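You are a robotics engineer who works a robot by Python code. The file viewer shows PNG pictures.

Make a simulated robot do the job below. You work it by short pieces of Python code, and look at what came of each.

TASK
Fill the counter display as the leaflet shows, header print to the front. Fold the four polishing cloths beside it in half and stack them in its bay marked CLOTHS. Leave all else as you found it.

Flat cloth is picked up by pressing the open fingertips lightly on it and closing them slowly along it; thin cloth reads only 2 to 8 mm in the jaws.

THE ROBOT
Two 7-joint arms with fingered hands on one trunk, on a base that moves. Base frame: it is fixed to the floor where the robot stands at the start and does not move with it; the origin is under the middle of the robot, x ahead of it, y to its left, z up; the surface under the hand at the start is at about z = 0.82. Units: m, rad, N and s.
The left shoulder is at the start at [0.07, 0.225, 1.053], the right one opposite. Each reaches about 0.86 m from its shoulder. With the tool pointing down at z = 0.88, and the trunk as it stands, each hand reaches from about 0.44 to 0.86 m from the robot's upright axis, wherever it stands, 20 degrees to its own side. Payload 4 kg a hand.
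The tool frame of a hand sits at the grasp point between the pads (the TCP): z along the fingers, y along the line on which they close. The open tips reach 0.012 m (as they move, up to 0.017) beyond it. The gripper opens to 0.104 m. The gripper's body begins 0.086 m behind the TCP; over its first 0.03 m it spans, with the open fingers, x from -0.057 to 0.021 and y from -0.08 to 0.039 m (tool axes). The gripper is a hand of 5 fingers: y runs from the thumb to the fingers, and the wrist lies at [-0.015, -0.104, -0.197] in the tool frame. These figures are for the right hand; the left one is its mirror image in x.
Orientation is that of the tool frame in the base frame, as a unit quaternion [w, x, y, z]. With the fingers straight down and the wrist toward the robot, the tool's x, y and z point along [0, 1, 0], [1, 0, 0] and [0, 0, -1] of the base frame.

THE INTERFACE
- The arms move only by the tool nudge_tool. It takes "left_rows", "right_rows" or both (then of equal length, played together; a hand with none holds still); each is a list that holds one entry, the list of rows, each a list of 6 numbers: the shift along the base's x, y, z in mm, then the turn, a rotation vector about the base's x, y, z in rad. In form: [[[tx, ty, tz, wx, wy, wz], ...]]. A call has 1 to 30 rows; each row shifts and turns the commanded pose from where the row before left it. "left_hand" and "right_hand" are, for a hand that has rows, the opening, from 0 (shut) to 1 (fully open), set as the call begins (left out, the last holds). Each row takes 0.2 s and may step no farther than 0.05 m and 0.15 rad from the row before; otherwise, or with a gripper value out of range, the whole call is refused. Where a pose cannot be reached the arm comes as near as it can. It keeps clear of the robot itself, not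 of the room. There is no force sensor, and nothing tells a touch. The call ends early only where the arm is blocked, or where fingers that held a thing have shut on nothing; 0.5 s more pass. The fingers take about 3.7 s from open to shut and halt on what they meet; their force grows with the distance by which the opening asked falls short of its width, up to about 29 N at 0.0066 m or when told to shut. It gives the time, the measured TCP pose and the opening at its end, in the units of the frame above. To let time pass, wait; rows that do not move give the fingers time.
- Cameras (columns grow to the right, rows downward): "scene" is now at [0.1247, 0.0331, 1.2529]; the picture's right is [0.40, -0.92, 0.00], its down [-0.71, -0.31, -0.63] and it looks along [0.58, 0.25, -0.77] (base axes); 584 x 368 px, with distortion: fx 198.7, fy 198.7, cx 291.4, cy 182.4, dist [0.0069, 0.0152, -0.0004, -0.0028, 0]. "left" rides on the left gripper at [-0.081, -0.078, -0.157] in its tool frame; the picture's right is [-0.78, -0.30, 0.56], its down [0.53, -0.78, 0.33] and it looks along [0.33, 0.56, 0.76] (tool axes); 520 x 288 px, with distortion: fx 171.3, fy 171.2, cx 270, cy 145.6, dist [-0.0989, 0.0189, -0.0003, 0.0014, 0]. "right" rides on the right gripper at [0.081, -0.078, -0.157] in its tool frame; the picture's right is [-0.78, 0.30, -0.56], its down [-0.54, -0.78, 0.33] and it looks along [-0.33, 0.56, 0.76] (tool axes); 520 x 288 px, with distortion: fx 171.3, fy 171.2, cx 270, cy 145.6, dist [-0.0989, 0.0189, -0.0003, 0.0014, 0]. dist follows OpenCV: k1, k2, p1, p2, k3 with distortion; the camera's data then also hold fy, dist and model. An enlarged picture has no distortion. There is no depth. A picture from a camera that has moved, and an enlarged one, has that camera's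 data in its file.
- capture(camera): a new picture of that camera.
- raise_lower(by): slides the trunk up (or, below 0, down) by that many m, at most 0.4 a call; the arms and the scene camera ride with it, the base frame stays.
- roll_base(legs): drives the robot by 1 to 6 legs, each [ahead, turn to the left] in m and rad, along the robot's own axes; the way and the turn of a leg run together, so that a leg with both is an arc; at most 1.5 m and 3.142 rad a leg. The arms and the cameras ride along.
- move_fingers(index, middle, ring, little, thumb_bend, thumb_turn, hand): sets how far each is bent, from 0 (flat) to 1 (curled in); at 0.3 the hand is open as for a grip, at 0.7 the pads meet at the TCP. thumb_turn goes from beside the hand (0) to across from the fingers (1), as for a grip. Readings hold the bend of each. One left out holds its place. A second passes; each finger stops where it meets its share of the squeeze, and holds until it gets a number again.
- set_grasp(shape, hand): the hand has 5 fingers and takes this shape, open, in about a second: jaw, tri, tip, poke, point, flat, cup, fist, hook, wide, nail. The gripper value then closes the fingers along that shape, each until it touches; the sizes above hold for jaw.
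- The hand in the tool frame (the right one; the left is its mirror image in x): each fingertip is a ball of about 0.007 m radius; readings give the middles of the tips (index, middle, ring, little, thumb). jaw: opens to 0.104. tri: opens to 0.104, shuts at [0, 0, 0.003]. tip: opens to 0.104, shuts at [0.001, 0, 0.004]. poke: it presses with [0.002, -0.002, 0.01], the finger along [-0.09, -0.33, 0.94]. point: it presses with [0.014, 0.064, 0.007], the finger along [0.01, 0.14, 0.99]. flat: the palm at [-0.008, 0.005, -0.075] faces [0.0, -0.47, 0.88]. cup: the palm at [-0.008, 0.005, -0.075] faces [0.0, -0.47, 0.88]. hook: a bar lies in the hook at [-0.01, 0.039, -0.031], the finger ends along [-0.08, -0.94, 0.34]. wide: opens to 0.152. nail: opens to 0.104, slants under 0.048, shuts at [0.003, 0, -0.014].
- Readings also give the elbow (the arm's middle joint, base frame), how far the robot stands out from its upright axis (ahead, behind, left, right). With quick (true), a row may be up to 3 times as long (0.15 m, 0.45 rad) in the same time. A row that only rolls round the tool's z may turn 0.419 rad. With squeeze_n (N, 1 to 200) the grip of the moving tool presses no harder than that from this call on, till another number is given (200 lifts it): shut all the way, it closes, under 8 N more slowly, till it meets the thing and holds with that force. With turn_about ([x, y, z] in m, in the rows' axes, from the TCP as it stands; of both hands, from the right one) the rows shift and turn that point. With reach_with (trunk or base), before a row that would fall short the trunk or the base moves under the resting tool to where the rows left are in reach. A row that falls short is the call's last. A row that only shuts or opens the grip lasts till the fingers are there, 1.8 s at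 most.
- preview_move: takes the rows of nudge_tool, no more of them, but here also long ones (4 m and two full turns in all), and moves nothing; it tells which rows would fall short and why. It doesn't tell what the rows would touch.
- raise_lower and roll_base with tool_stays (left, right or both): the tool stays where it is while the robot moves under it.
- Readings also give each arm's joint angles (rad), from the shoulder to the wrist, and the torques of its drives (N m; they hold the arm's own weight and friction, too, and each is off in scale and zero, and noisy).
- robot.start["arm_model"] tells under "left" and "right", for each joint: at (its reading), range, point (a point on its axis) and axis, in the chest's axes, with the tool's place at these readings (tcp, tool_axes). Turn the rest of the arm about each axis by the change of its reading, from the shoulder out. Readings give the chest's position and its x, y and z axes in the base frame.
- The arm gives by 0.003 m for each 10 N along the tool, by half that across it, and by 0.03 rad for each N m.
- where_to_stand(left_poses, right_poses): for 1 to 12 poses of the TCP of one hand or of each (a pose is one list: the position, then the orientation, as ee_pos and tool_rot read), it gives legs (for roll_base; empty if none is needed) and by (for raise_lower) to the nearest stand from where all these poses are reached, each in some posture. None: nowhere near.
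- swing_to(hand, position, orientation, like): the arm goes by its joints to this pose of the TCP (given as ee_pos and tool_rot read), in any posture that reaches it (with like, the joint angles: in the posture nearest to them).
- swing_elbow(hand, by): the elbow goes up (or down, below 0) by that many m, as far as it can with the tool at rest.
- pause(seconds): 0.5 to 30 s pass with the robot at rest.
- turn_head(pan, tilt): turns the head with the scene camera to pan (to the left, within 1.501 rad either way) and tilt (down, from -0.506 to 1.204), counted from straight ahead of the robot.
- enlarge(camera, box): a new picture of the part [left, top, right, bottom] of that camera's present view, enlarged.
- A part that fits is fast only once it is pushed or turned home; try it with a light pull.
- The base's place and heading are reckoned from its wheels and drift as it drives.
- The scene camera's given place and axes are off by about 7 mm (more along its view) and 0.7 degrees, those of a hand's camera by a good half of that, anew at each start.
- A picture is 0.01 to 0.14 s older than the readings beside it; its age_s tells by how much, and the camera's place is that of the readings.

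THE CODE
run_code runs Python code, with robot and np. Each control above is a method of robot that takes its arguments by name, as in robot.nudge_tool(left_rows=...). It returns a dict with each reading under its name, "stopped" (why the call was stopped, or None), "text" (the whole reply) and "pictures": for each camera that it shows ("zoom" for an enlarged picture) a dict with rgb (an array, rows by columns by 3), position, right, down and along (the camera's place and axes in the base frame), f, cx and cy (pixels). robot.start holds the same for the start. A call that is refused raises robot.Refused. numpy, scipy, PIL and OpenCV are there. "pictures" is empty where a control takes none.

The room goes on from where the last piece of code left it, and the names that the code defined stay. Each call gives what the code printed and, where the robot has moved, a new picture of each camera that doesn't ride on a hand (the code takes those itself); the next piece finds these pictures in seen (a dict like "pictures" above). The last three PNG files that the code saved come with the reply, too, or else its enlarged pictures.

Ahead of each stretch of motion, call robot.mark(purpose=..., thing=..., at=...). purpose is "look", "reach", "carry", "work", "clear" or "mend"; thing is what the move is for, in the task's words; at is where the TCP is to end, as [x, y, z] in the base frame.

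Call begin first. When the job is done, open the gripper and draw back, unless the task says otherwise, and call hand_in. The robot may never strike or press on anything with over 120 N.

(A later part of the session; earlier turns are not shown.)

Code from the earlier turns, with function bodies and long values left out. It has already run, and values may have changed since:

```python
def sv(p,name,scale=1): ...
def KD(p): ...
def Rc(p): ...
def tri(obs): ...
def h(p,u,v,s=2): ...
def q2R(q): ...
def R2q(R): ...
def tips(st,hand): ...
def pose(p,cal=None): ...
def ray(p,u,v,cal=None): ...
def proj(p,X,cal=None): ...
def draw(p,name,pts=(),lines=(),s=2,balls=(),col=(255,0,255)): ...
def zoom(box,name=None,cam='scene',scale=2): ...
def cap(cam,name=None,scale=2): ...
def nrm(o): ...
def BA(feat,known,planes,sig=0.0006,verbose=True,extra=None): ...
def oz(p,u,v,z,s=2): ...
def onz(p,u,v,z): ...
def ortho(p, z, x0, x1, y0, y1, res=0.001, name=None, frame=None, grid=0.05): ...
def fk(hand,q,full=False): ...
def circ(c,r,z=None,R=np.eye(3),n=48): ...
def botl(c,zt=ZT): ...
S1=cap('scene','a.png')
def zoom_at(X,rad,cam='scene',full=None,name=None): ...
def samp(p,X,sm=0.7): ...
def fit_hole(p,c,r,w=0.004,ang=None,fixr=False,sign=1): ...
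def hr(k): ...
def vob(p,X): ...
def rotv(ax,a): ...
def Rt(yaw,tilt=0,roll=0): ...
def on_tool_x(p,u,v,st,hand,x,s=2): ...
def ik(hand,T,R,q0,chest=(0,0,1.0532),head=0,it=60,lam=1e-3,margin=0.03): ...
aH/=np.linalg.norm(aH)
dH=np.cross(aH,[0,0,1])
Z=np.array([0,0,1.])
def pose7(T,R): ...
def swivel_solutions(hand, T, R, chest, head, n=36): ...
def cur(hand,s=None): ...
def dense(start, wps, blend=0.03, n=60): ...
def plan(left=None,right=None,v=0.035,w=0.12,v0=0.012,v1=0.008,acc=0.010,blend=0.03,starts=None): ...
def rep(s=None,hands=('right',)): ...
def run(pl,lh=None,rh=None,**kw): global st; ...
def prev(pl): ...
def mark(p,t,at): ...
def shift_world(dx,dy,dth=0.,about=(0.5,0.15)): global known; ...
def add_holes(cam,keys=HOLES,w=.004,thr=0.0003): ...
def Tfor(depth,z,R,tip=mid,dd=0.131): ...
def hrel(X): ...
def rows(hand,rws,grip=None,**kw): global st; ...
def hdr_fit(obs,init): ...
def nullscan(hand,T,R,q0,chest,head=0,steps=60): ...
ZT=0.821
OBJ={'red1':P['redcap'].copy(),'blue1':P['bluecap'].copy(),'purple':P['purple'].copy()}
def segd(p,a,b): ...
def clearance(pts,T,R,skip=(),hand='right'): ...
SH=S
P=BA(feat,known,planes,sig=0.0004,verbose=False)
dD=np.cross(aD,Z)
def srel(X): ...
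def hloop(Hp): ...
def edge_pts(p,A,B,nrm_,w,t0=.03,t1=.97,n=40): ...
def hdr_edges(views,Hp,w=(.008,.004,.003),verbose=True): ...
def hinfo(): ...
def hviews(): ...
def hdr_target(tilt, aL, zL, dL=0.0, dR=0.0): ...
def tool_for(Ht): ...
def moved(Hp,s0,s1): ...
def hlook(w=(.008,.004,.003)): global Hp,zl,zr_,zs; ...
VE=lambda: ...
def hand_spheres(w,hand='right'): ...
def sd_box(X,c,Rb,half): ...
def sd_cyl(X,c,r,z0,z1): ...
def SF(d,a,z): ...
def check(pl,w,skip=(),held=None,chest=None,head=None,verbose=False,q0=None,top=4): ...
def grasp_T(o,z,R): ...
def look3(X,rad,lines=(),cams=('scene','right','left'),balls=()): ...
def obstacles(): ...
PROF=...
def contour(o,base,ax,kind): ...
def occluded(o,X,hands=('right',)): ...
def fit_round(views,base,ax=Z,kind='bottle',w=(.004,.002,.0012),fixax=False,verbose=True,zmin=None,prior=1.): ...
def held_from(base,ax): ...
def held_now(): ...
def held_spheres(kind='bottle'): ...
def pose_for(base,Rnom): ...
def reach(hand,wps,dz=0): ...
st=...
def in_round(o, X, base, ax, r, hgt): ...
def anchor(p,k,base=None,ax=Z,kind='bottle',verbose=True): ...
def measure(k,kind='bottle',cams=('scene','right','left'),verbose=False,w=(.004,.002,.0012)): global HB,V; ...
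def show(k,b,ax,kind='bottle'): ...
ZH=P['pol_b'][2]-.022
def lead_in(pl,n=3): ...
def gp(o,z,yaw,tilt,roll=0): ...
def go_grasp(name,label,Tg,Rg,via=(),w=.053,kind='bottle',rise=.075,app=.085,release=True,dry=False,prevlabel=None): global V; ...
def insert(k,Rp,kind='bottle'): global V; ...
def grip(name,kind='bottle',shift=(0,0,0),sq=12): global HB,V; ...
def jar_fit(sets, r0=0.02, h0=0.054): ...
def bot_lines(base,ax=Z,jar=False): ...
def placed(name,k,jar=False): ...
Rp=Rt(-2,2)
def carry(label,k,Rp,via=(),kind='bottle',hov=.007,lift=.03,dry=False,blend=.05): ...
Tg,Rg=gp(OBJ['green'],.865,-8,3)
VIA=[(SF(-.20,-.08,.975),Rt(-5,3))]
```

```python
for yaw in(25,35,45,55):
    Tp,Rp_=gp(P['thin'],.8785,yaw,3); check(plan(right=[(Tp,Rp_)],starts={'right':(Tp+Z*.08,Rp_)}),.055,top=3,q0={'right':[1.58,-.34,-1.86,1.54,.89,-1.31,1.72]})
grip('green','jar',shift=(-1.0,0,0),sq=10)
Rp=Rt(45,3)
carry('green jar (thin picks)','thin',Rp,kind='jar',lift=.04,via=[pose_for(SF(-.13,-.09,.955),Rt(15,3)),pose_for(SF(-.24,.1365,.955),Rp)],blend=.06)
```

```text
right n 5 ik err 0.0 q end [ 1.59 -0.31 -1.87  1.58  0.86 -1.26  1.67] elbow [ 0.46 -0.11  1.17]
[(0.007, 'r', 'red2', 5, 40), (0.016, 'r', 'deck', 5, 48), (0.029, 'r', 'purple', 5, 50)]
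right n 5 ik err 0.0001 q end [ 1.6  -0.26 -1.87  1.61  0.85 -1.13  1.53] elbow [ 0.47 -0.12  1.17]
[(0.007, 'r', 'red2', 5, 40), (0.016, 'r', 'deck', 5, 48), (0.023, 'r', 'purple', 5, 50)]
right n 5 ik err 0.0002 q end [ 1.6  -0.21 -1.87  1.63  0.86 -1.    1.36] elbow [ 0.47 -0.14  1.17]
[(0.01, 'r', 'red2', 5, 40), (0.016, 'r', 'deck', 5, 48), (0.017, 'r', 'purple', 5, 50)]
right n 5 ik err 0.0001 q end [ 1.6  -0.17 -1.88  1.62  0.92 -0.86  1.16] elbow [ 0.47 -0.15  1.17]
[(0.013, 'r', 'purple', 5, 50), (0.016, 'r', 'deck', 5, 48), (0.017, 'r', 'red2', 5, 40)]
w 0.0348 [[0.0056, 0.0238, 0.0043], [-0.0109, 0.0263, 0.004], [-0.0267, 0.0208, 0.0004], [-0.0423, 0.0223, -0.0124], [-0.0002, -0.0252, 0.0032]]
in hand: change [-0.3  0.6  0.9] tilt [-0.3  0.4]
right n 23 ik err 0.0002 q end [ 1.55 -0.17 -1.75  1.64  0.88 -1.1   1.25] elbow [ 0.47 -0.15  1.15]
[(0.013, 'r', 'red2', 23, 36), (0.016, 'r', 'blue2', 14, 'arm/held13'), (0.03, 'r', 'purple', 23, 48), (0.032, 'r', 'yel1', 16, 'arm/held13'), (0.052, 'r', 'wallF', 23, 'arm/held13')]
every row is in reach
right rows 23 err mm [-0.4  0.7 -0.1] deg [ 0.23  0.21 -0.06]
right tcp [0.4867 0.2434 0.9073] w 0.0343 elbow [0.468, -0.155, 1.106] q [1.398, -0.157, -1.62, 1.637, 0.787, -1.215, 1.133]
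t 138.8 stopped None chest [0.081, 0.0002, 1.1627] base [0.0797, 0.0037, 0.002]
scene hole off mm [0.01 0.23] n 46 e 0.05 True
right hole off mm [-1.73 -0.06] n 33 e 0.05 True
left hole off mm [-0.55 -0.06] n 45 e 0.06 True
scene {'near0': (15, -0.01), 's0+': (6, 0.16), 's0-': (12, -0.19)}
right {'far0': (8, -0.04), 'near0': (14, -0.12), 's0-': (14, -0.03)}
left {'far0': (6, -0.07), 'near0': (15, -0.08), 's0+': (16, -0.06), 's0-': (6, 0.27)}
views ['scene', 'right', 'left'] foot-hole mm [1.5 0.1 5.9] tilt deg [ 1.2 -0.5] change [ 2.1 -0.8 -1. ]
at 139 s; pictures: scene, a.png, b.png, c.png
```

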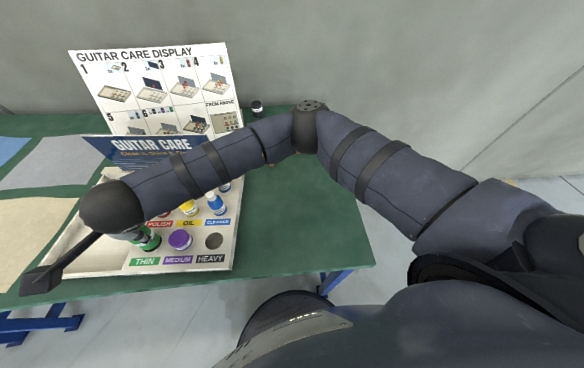

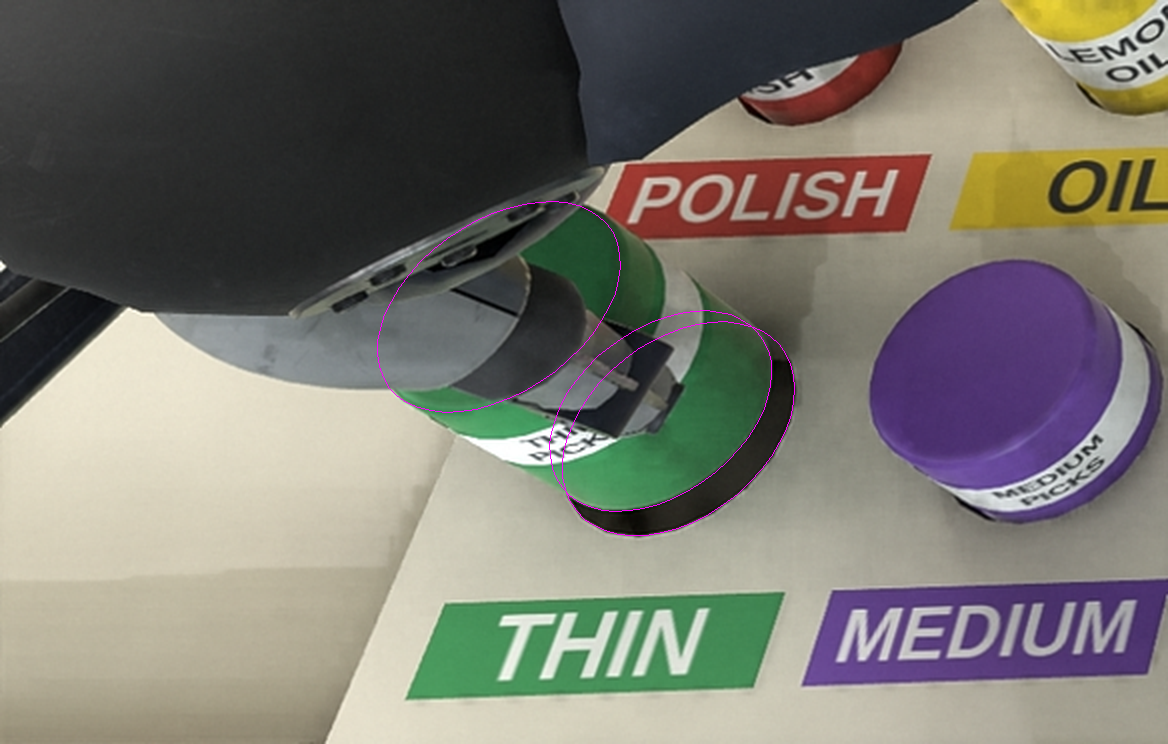

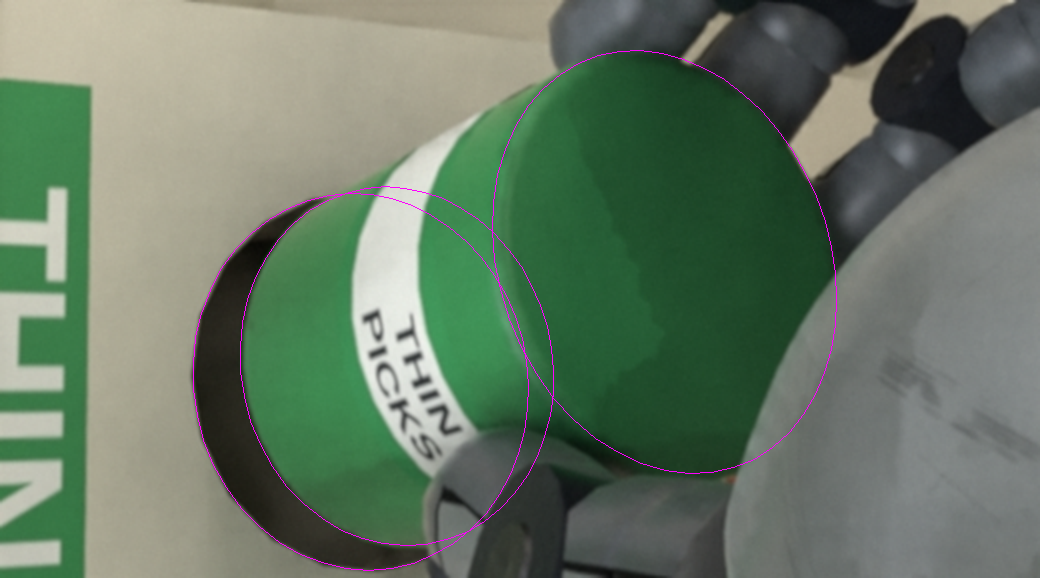

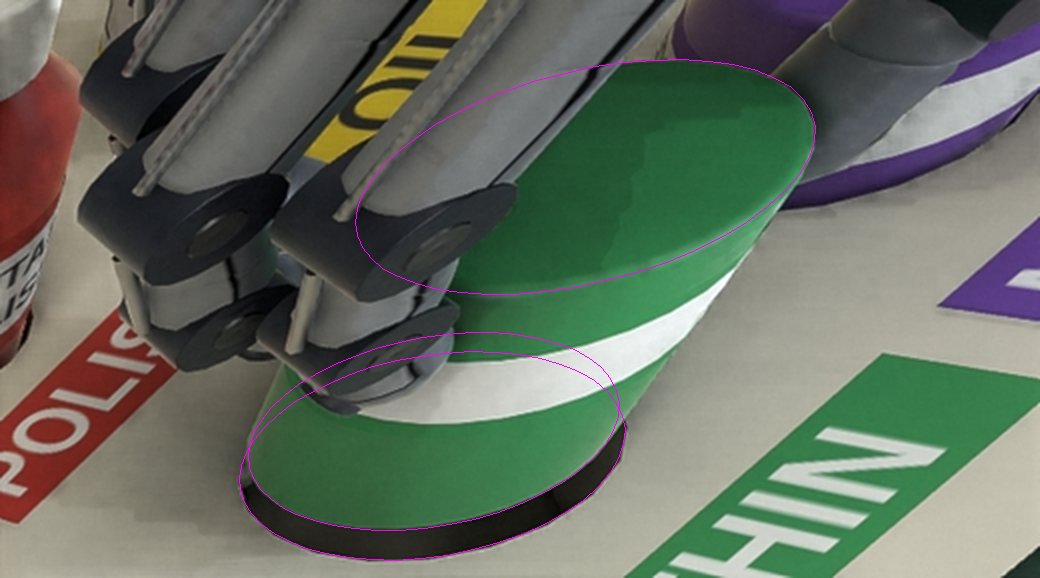

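```python
insert('thin',Rp,'jar'); rep(); placed('green','thin',True)
print('wall foot',[round(float(oz(S1,u,v,0)@dH),3) for u,v in((722,354),(830,341))],'table back',P['tabBR']@dH,'black',OBJ['black']@dH)
print('wall foot SH',[round(float(oz(SH,u,v,0,1)@dH),3) for u,v in((340,206),(400,201),(470,195))])
ch=np.array(st['chest position'])
for head in(.2,.26,.33):
  for yaw,tilt in((-5,5),(-5,10),(5,8)):
    T_,R_=gp(OBJ['black'],.864,yaw,tilt); q,e,pts=ik('right',T_,R_,[1.4,.28,-1.59,.67,.85,-.77,.94],ch,head); 
    T2,R2=gp(P['heavy'],.8785,yaw-5,tilt); q2,e2,pts2=ik('right',T2,R2,[1.54,-.07,-1.85,2.06,.81,-1.69,2.1],ch,head)
    print(head,yaw,tilt,round(e,4),np.round(q,2),'|',round(e2,4),np.round(q2,2))
```

```text
right rows 7 err mm [0.2 0.2 1.1] deg [-0.17 -0.03 -0.2 ]
right tcp [0.4844 0.2439 0.88  ] w 0.0343 elbow [0.46, -0.153, 1.075] q [1.295, -0.164, -1.625, 1.623, 0.677, -1.237, 1.108]
t 140.5 stopped None chest [0.0811, 0.0002, 1.1636] base [0.0797, 0.0037, 0.002]
wall foot [1.01, 1.034] table back 1.006444012449291 black 0.9429300508585118
wall foot SH [1.03, 1.03, 1.034]
0.2 -5 5 0.0001 [ 1.38  0.31 -1.51  0.43  1.1  -0.76  0.6 ] | 0.0 [ 1.49  0.01 -1.84  2.11  0.91 -1.98  2.45]
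0.2 -5 10 0.0001 [ 1.37  0.41 -1.56  0.64  0.93 -0.72  0.83] | 0.0 [ 1.56 -0.07 -1.92  2.11  0.94 -1.98  2.56]
0.2 5 8 0.0001 [ 1.37  0.41 -1.5   0.56  1.17 -0.66  0.44] | 0.0002 [ 1.52  0.02 -1.9   2.18  0.8  -1.92  2.37]
0.26 -5 5 0.0001 [ 1.38  0.48 -1.53  0.63  1.04 -0.79  0.72] | 0.0 [ 1.51  0.05 -1.86  2.15  0.95 -1.98  2.52]
0.26 -5 10 0.0001 [ 1.37  0.54 -1.58  0.77  0.9  -0.75  0.92] | 0.0001 [ 1.58 -0.03 -1.95  2.14  0.98 -1.98  2.62]
0.26 5 8 0.0001 [ 1.36  0.55 -1.53  0.72  1.12 -0.67  0.55] | 0.0 [ 1.52  0.07 -1.9   2.22  0.81 -1.95  2.41]
0.33 -5 5 0.0001 [ 1.38  0.63 -1.55  0.78  1.01 -0.81  0.81] | 0.0 [ 1.54  0.1  -1.88  2.19  0.99 -1.98  2.6 ]
0.33 -5 10 0.0001 [ 1.37  0.68 -1.6   0.9   0.87 -0.77  0.99] | 0.0001 [ 1.61  0.01 -1.98  2.19  1.02 -1.97  2.7 ]
0.33 5 8 0.0001 [ 1.36  0.7  -1.56  0.85  1.09 -0.68  0.64] | 0.0 [ 1.52  0.13 -1.91  2.27  0.83 -1.97  2.47]
at 141 s; pictures: scene, a.png, b.png, c.png
```

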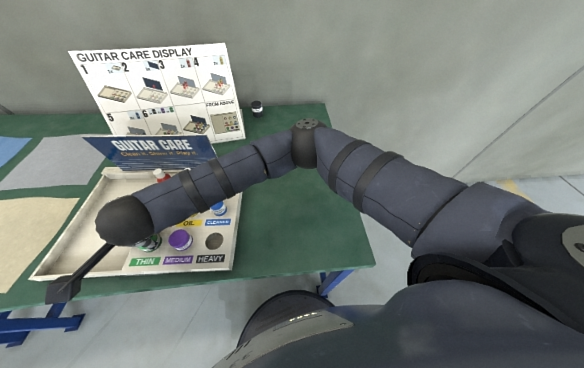

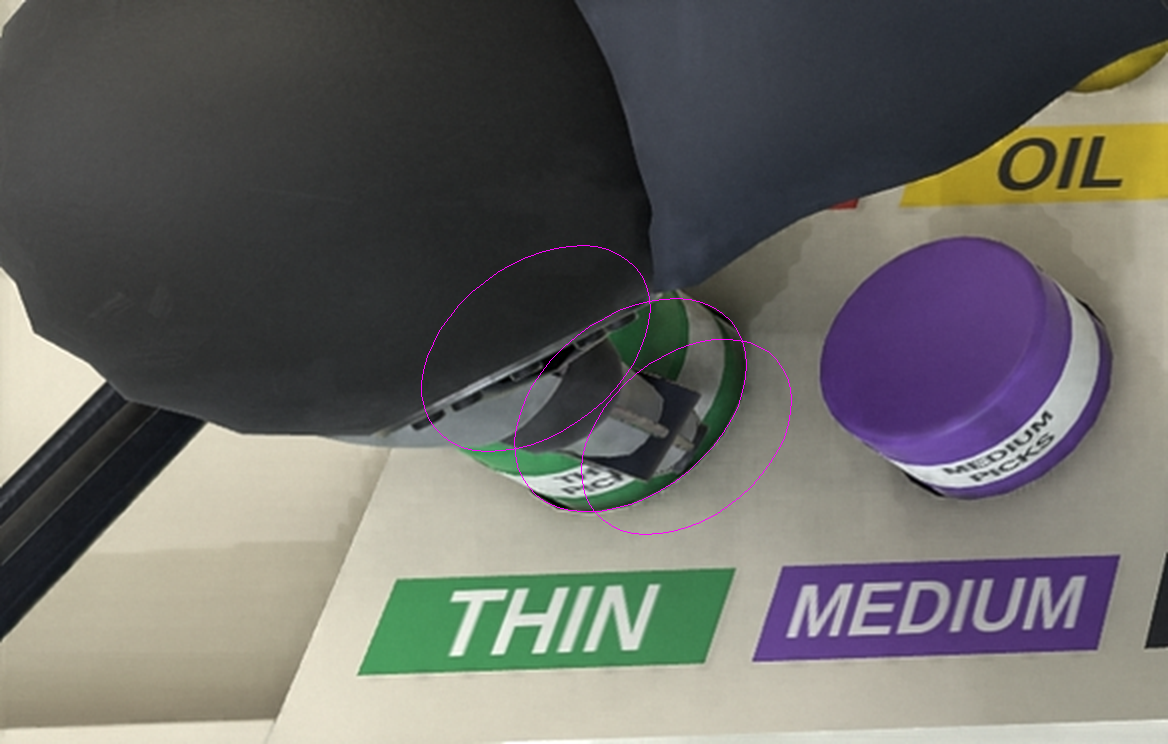

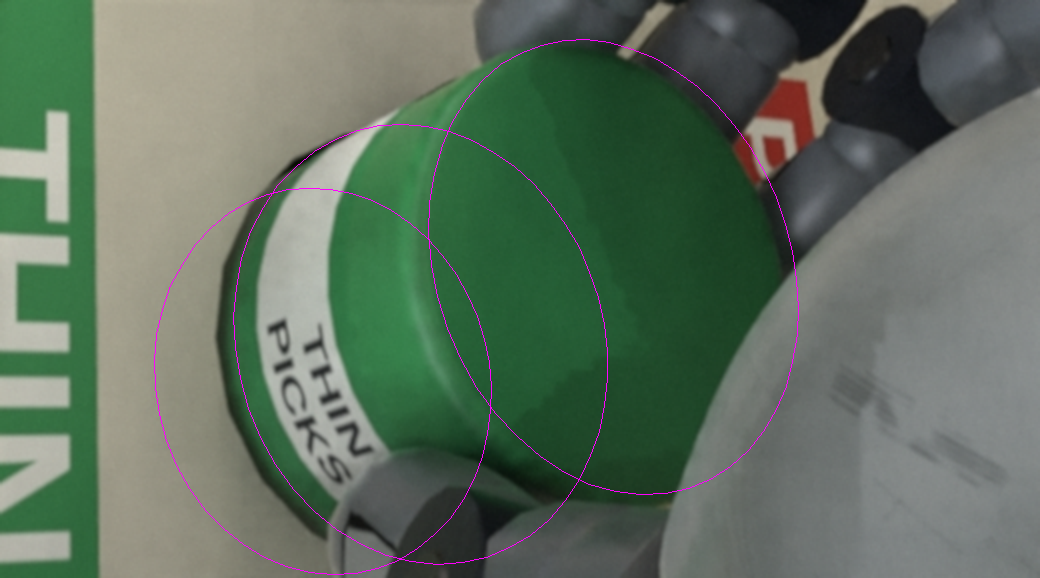

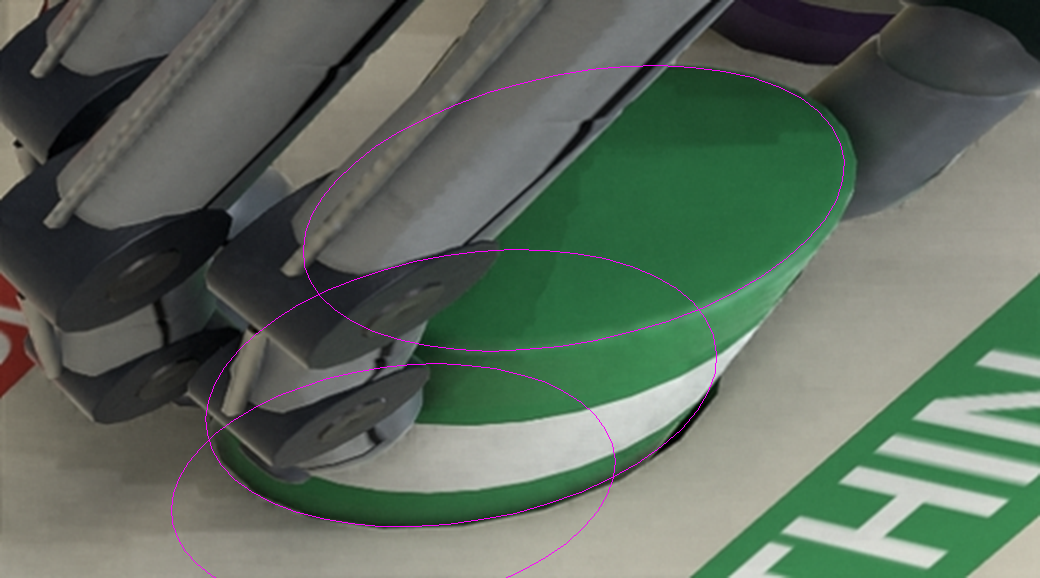

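```python
_ob2=obstacles
def obstacles():
    O=_ob2(); O['wall']=lambda X:1.03-X@dH; return O
Tg,Rg=gp(OBJ['black'],.864,10,7)
c0=np.r_[np.array(st['chest position'])[:2],0]; Rz=rotv(Z,-.26)
Tpre=Tg+Z*.075-dH*.035
Ti,Ri=Rz@(Tpre-c0)+c0,Rz@Rg
T,R=cur('right')
pl=plan(right=[(T+Z*.095-dD*.003,R),(SF(-.15,-.04,.98),Rt(15,5)),(Ti,Ri)],v=.04,blend=.04)
check(lead_in({'right':dict(pl['right'])}),(.036,.056),top=5); r=prev(pl)
sw={'right':dict(T=np.array([rotv(Z,a)@(Ti-c0)+c0 for a in np.linspace(1e-6,.26,6)]),R=np.array([rotv(Z,a)@Ri for a in np.linspace(1e-6,.26,6)]))}
check(sw,.056,head=.26); check(plan(right=[(Tg+Z*.045,Rg),(Tg,Rg)],starts={'right':(Tpre,Rg)}),.056,head=.26)
```

```text
right n 26 ik err 0.0002 q end [ 1.39  0.7  -1.34  1.03  1.04 -0.9   0.52] elbow [ 0.41 -0.42  1.12]
[(-0.003, 'r', 'green', 0, 48), (0.012, 'r', 'red2', 3, 40), (0.013, 'r', 'deck', 0, 48), (0.019, 'r', 'purple', 3, 51), (0.032, 'r', 'yel1', 9, 12)]
every row is in reach
right fingertips at the last pose, as now bent (base frame): [[0.866, -0.337, 0.942], [0.865, -0.354, 0.942], [0.857, -0.369, 0.945], [0.856, -0.384, 0.957], [0.816, -0.339, 0.937]]
right n 5 ik err 0.0002 q end [ 1.46  0.71 -1.48  1.04  1.11 -0.86  0.55] elbow [ 0.51 -0.33  1.14]
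[(0.031, 'r', 'leaflet', 5, 60), (0.049, 'r', 'leafback', 5, 0), (0.061, 'r', 'black', 5, 12), (0.061, 'r', 'wall', 3, 28)]
right n 5 ik err 0.0002 q end [ 1.34  0.54 -1.43  0.66  1.21 -0.68  0.32] elbow [ 0.52 -0.27  1.1 ]
[(0.006, 'r', 'black', 5, 2), (0.03, 'r', 'wall', 4, 28), (0.031, 'r', 'leaflet', 0, 60), (0.045, 'r', 'leafback', 1, 0)]
at 141 s; pictures: scene
```

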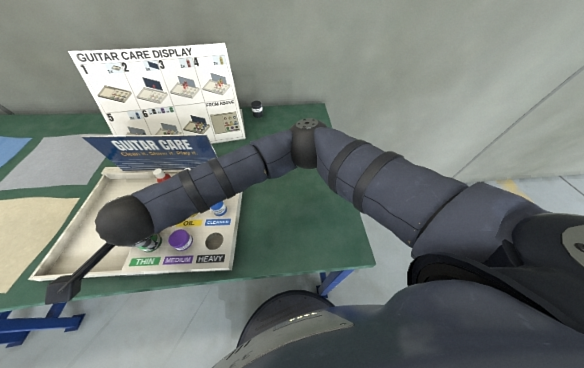

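```python
Tpre=Tg+Z*.075-dH*.035-aH*.025; Ti=Rz@(Tpre-c0)+c0
pl=plan(right=[(T+Z*.095-dD*.003,R),(SF(-.15,-.04,.98),Rt(15,5)),(Ti,Ri)],v=.04,blend=.04)
mark('clear','green jar (thin picks)',T+Z*.095); rows('right',[np.zeros(6)],grip=.056/.104)
mark('reach','black jar (heavy picks)',Tg); run(pl)
st=robot.roll_base(legs=[[0,0.26]]); rep(hands=('left','right'))
S=cap('scene'); zd_=zoom_at([SF(0,-.06,.86),SF(-.29,-.06,.85),SF(-.29,.36,.85),SF(0,.36,.86)],.01,full=S)
draw(zd_,'a.png',lines=[circ(P['heavy'],.022)],pts=[P[k] for k in('backR','thinBL','medBR','polishTL','deckBL','slotR')])
b=np.r_[OBJ['black'][:2],ZT]; V={c:zoom_at([b,b+Z*.054],.025,c) for c in('scene','right')}
draw(V['scene'],'b.png',lines=bot_lines(b,jar=True)); draw(V['right'],'c.png',lines=bot_lines(b,jar=True))
```

```text
right rows 23 err mm [-0.4  0.7 -0.3] deg [-0.27 -0.05  0.01]
left tcp [0.4716 0.6394 1.0196] w 0.1037 elbow [0.126, 0.557, 1.094] q [0.883, 1.182, -0.358, 1.267, 1.569, -1.518, -0.691]
right tcp [ 0.8957 -0.1621  0.9429] w 0.0547 elbow [0.499, -0.347, 1.1259] q [1.408, 0.77, -1.388, 1.089, 1.079, -0.881, 0.52]
t 148.6 stopped None chest [0.0808, 0.0006, 1.1628] base [0.0815, -0.0019, 0.252]
at 149 s; pictures: scene, a.png, b.png, c.png
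```

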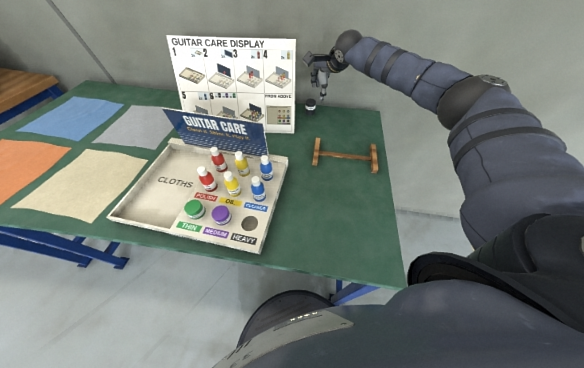

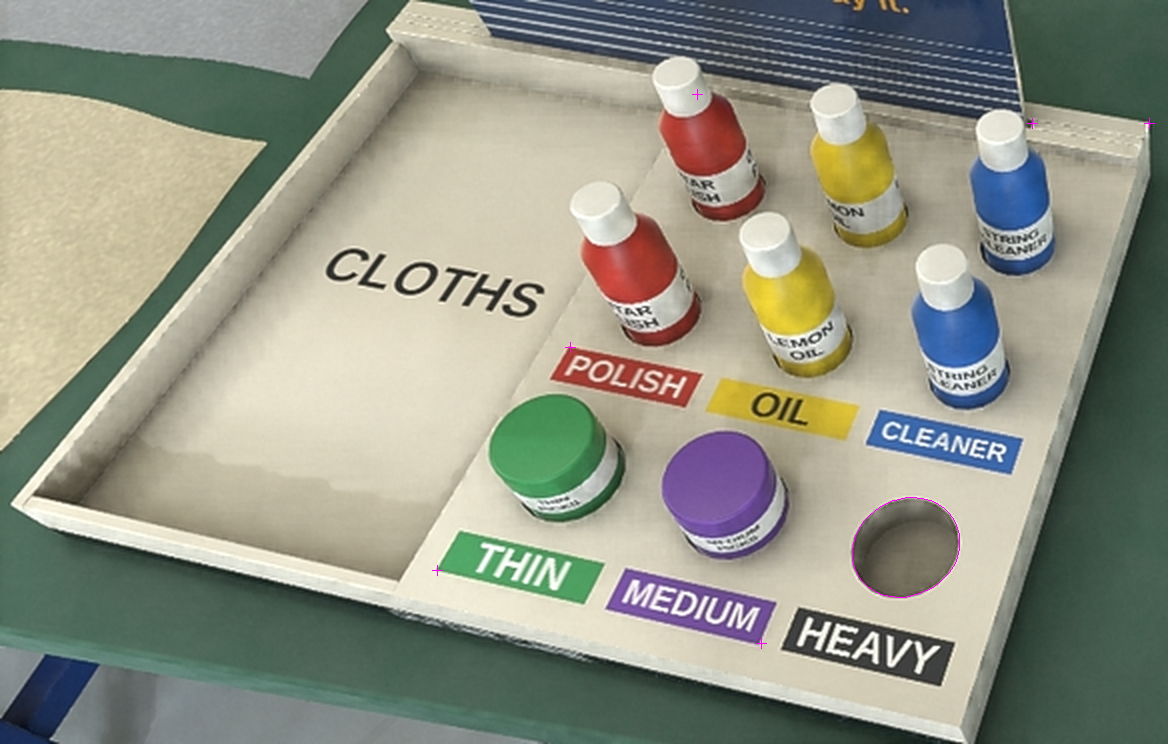

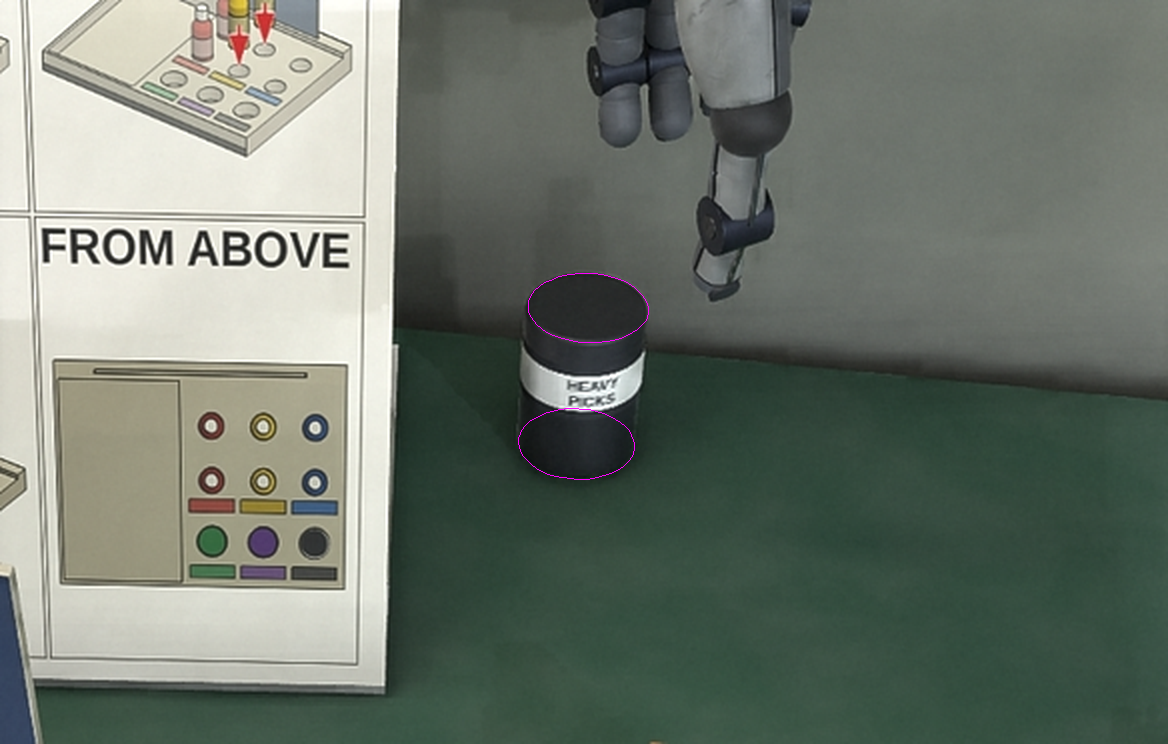

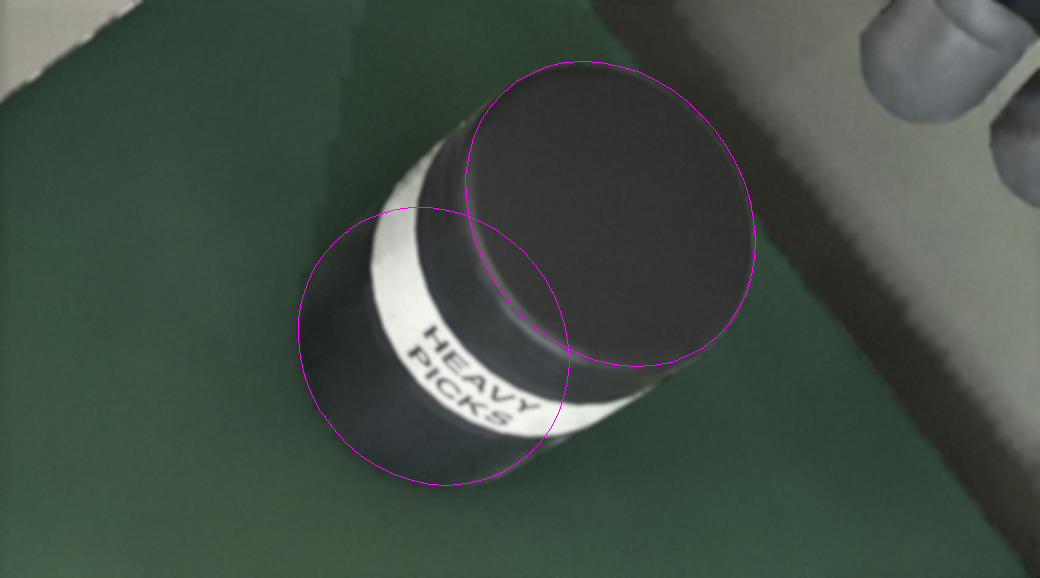

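```python
p=V['right']; o=pose(p)[0]; e1=(o-b)*[1,1,0]; e1/=np.linalg.norm(e1); zz=np.linspace(.01,.05,201); out=[]
for a in(-.9,-.7,.5,.7):
    I=samp(p,b+rotv(Z,a)@e1*.0208+Z*zz[:,None]).mean(-1); m=np.nonzero(I>(I.max()+I.min())/2)[0]; out.append((zz[m[0]],zz[m[-1]]))
print(out); zl0,zl1=np.median(out,0)
PROF['jar']=dict(sides=[(.0207,.004,.050)],near=[(.0204,.0004),(.0208,zl0),(.0208,zl1)],far=[(.0203,.0535)])
pl=plan(right=[(Tg+Z*.045,Rg),(Tg,Rg)],v=.03,v1=.005,acc=.005,blend=.025); check(pl,.056); r=prev(pl)
if r['text'].startswith('every'):
    run(pl); rep(); V=look3([b,b+Z*.054],.025,bot_lines(b,jar=True),cams=('scene','right'))
```

```text
[(np.float64(0.026000000000000002), np.float64(0.0396)), (np.float64(0.026000000000000002), np.float64(0.0398)), (np.float64(0.025800000000000003), np.float64(0.0396)), (np.float64(0.0256), np.float64(0.039400000000000004))]
right n 7 ik err 0.0002 q end [ 1.32  0.52 -1.37  0.64  1.18 -0.7   0.29] elbow [ 0.52 -0.27  1.09]
[(0.006, 'r', 'black', 7, 2), (0.03, 'r', 'wall', 5, 28), (0.044, 'r', 'leaflet', 4, 61), (0.049, 'r', 'leafback', 7, 9)]
every row is in reach
right fingertips at the last pose, as now bent (base frame): [[0.971, -0.132, 0.868], [0.974, -0.149, 0.868], [0.977, -0.165, 0.872], [0.979, -0.179, 0.884], [0.903, -0.15, 0.861]]
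right rows 7 err mm [ 0.  -0.3 -0.2] deg [-0.06  0.08  0.24]
right tcp [ 0.9375 -0.144   0.8678] w 0.0547 elbow [0.52, -0.272, 1.092] q [1.312, 0.522, -1.339, 0.644, 1.159, -0.703, 0.283]
t 150.4 stopped None chest [0.0811, 0.0002, 1.1628] base [0.0815, -0.0019, 0.252]
at 150 s; pictures: scene, a.png, b.png
```

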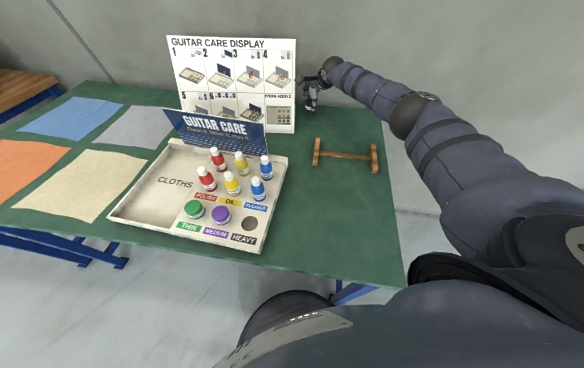

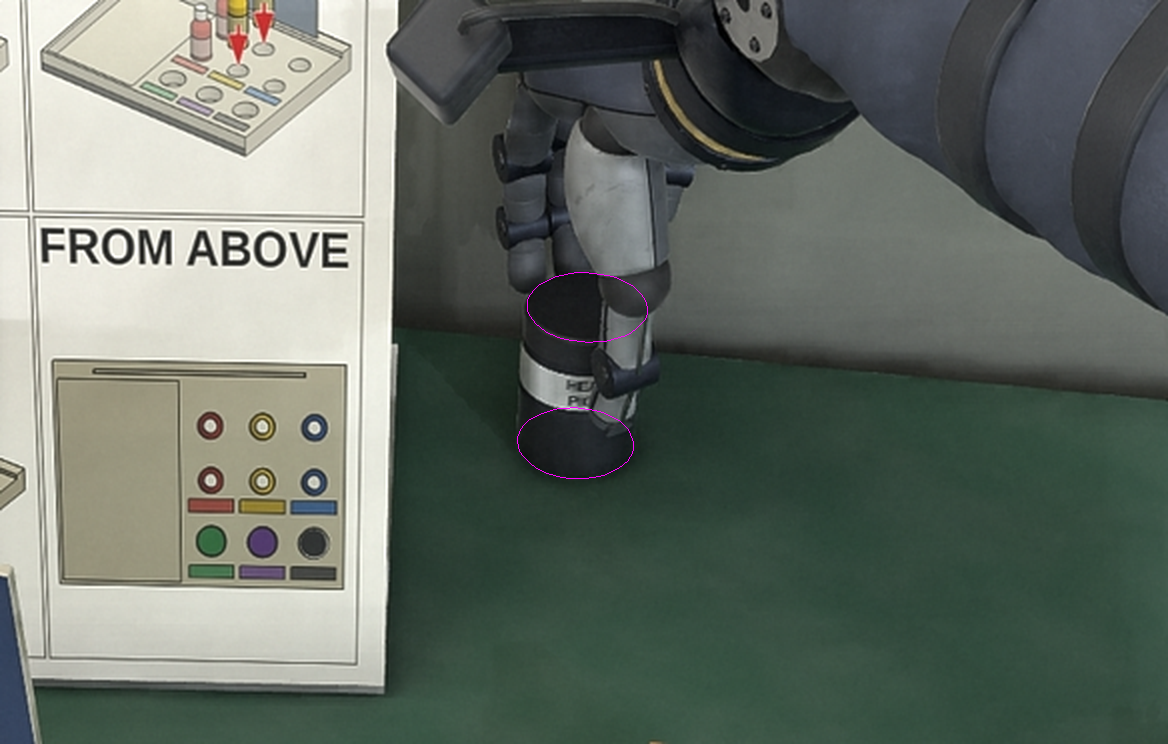

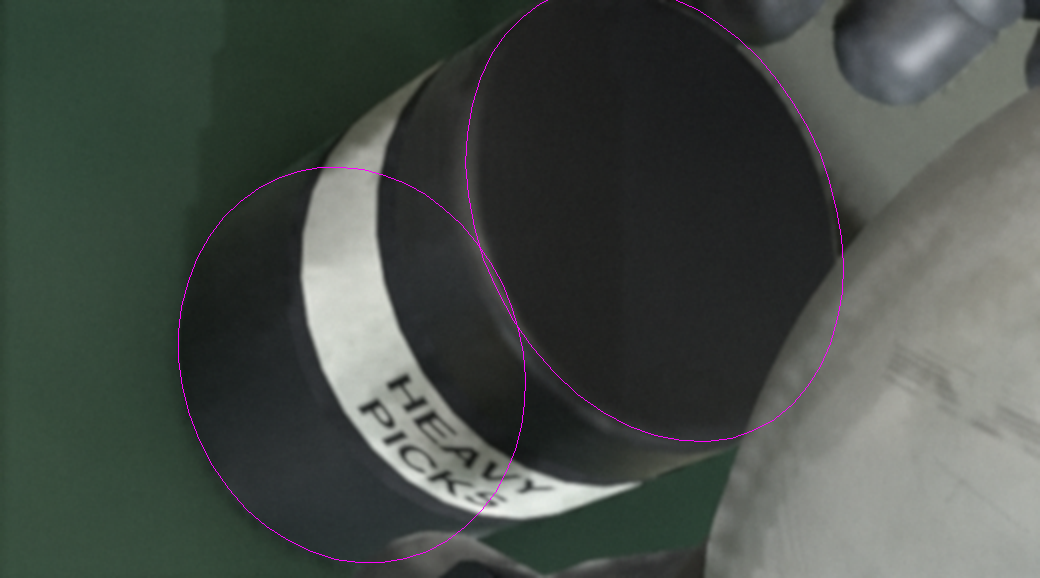

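```python
grip('black','jar',sq=10)
Rp=Rt(10,7)
carry('black jar (heavy picks)','heavy',Rp,kind='jar',lift=.035,via=[pose_for(np.r_[.86,-.16,.89],Rg),pose_for(SF(-.225,-.105,.895),Rp),pose_for(P['heavy']+Z*.04-dD*.008,Rp)],blend=.06)
```

```text
w 0.0329 [[0.0059, 0.0239, 0.0044], [-0.0101, 0.024, 0.0053], [-0.0271, 0.0165, 0.0006], [-0.0422, 0.0184, -0.0122], [-0.0007, -0.027, 0.0035]]
in hand: change [-0.5  0.3 -1.3] tilt [-0.3 -1.1]
right n 22 ik err 0.0298 q end [ 1.53  0.16 -1.82  2.29  0.78 -1.89  2.18] elbow [ 0.53 -0.15  1.15]
[(0.018, 'r', 'blue2', 22, 28), (0.034, 'r', 'purple', 21, 'arm/held13'), (0.034, 'r', 'wall', 1, 32), (0.044, 'r', 'leaflet', 2, 61), (0.044, 'r', 'leafback', 0, 'arm/held13')]
right hand would fall short: row 15, 16 (row 15: joint 4 at its end (1 is at the shoulder); short by 0.03 m and 0.0 rad; another posture of the arm reaches the last pose; with reach_with the robot looks for a place from which the rows are in reach)
at 153 s; pictures: scene, 614_zoom.png
```

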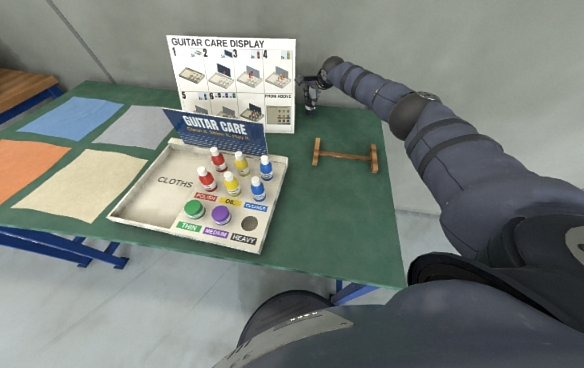

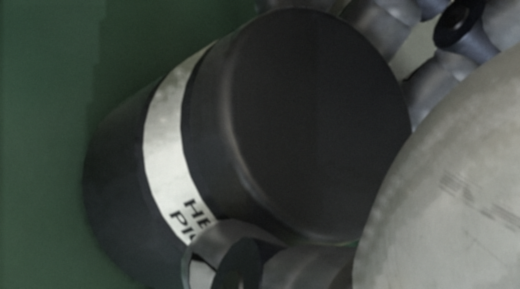

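```python
for yaw in(10,18,26):
    Rp=Rt(yaw,7)
    carry('black jar (heavy picks)','heavy',Rp,kind='jar',lift=.035,via=[pose_for(np.r_[.86,-.16,.90],Rg),pose_for(SF(-.10,-.085,.95),Rp),pose_for(SF(-.238,-.0135,.95),Rp)],blend=.045,dry=True)
    Tp,Rp_=pose_for(np.r_[P['heavy'][:2],ZH],Rp); print(reach('right',[pose_for(SF(-.238,-.0135,.95),Rp),(Tp,Rp_)])); check(plan(right=[(Tp,Rp_)],starts={'right':(Tp+Z*.08,Rp_)}),.053,top=3,q0={'right':[1.53,.16,-1.82,2.29,.78,-1.89,2.18]})
```

```text
right n 22 ik err 0.0002 q end [ 1.52  0.16 -1.81  2.29  0.77 -1.9   2.17] elbow [ 0.53 -0.15  1.14]
[(0.018, 'r', 'blue2', 22, 28), (0.034, 'r', 'purple', 21, 'arm/held13'), (0.034, 'r', 'wall', 1, 32), (0.044, 'r', 'leaflet', 3, 60), (0.044, 'r', 'leafback', 0, 'arm/held13')]
every row is in reach
ok
right n 5 ik err 0.0001 q end [ 1.49  0.15 -1.89  2.26  0.7  -1.86  2.2 ] elbow [ 0.53 -0.15  1.13]
[(0.009, 'r', 'deck', 5, 48), (0.011, 'r', 'blue2', 5, 31), (0.029, 'r', 'purple', 4, 0)]
right n 22 ik err 0.0001 q end [ 1.4   0.24 -1.73  2.34  0.63 -1.88  1.94] elbow [ 0.53 -0.18  1.11]
[(0.018, 'r', 'blue2', 22, 28), (0.032, 'r', 'purple', 22, 0), (0.034, 'r', 'wall', 1, 32), (0.044, 'r', 'leaflet', 3, 60), (0.044, 'r', 'leafback', 0, 'arm/held13')]
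every row is in reach
ok
right n 5 ik err 0.0 q end [ 1.51  0.2  -1.92  2.31  0.63 -1.76  2.09] elbow [ 0.53 -0.16  1.14]
[(0.009, 'r', 'deck', 5, 48), (0.011, 'r', 'blue2', 5, 36), (0.024, 'r', 'purple', 5, 2)]
right n 22 ik err 0.0001 q end [ 1.34  0.32 -1.69  2.37  0.55 -1.81  1.75] elbow [ 0.53 -0.2   1.09]
[(0.017, 'r', 'blue2', 22, 36), (0.03, 'r', 'purple', 22, 0), (0.034, 'r', 'wall', 1, 32), (0.044, 'r', 'leaflet', 3, 60), (0.044, 'r', 'leafback', 0, 'arm/held13')]
every row is in reach
ok
right n 5 ik err 0.0 q end [ 1.52  0.26 -1.94  2.34  0.57 -1.65  1.98] elbow [ 0.53 -0.18  1.14]
[(0.008, 'r', 'blue2', 5, 36), (0.009, 'r', 'deck', 5, 48), (0.02, 'r', 'purple', 4, 0)]
at 153 s; pictures: scene
```

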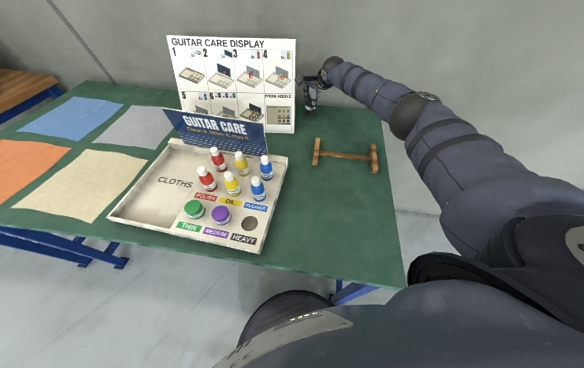

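```python
Rp=Rt(12,7)
carry('black jar (heavy picks)','heavy',Rp,kind='jar',lift=.035,via=[pose_for(np.r_[.86,-.16,.90],Rg),pose_for(SF(-.10,-.085,.955),Rp),pose_for(SF(-.238,-.0135,.955),Rp)],blend=.045)
```

```text
right n 22 ik err 0.0001 q end [ 1.5   0.18 -1.79  2.3   0.73 -1.89  2.12] elbow [ 0.53 -0.16  1.13]
[(0.018, 'r', 'blue2', 22, 28), (0.034, 'r', 'purple', 21, 'arm/held13'), (0.034, 'r', 'wall', 1, 32), (0.044, 'r', 'leaflet', 3, 60), (0.044, 'r', 'leafback', 0, 'arm/held13')]
every row is in reach
right rows 22 err mm [ 0.1  0.4 -0.3] deg [ 0.25  0.06 -0.34]
right tcp [0.4398 0.1024 0.9065] w 0.0336 elbow [0.526, -0.135, 1.208] q [1.735, 0.106, -1.953, 2.304, 0.878, -1.709, 2.306]
t 157.4 stopped None chest [0.0811, 0.0001, 1.1616] base [0.0815, -0.0019, 0.252]
scene hole hidden
right hole off mm [-2.58  1.32] n 28 e 0.06 True
right {'far0': (7, 0.05), 'near0': (14, -0.05), 'near1': (10, 0.08), 'near2': (9, -0.05), 's0-': (15, 0.01)}
views ['right'] foot-hole mm [ 3.3 -0.   5. ] tilt deg [ 0.6 -1.3] change [ 3.2 -0.7 -1.7]
at 157 s; pictures: scene, a.png
```

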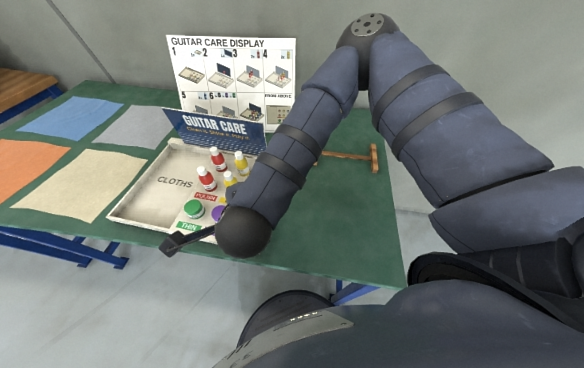

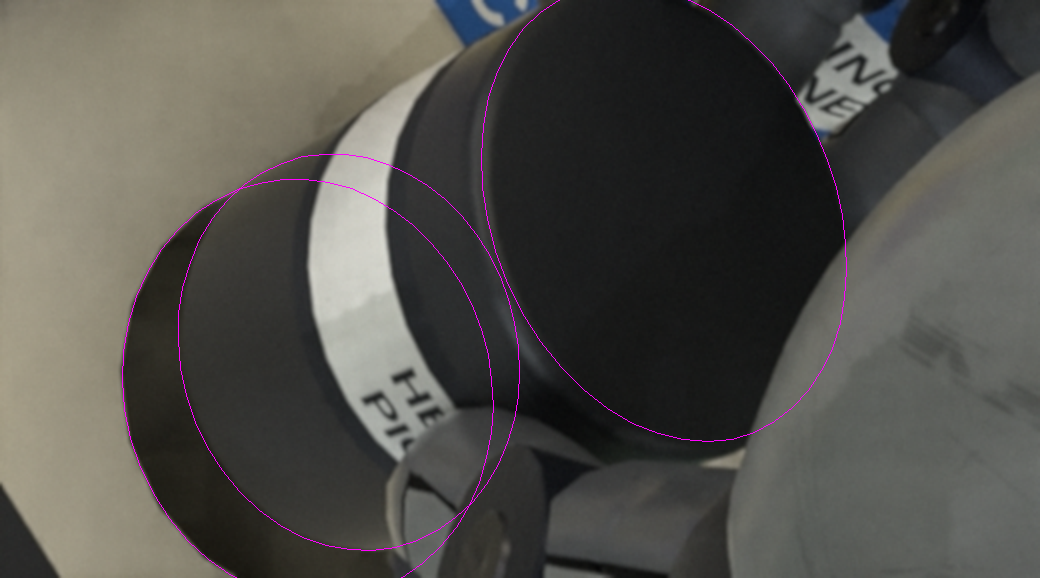

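```python
b,ax=held_now(); o=pose(V['right'])[0]; b=o+(b-o)*(b[2]+.0006-o[2])/(b[2]-o[2]); HB=held_from(b,ax); print((b-P['heavy'])*1000)
insert('heavy',Rp,'jar'); rep(); placed('black','heavy',True); print(held_now()[0][2]-ZH)
```

```text
[2.9375 0.1908 5.5933]
right rows 7 err mm [ 0.2 -0.3  1.3] deg [-0.06  0.04 -0.11]
left 574 is not a number from 0 to 520
right tcp [0.4366 0.103  0.8797] w 0.0329 elbow [0.524, -0.119, 1.193] q [1.688, 0.058, -2.028, 2.269, 0.82, -1.709, 2.337]
t 159.2 stopped None chest [0.0808, 0.0002, 1.1638] base [0.0815, -0.0019, 0.252]
0.0009528104038303287
at 159 s; pictures: scene, a.png, b.png
```

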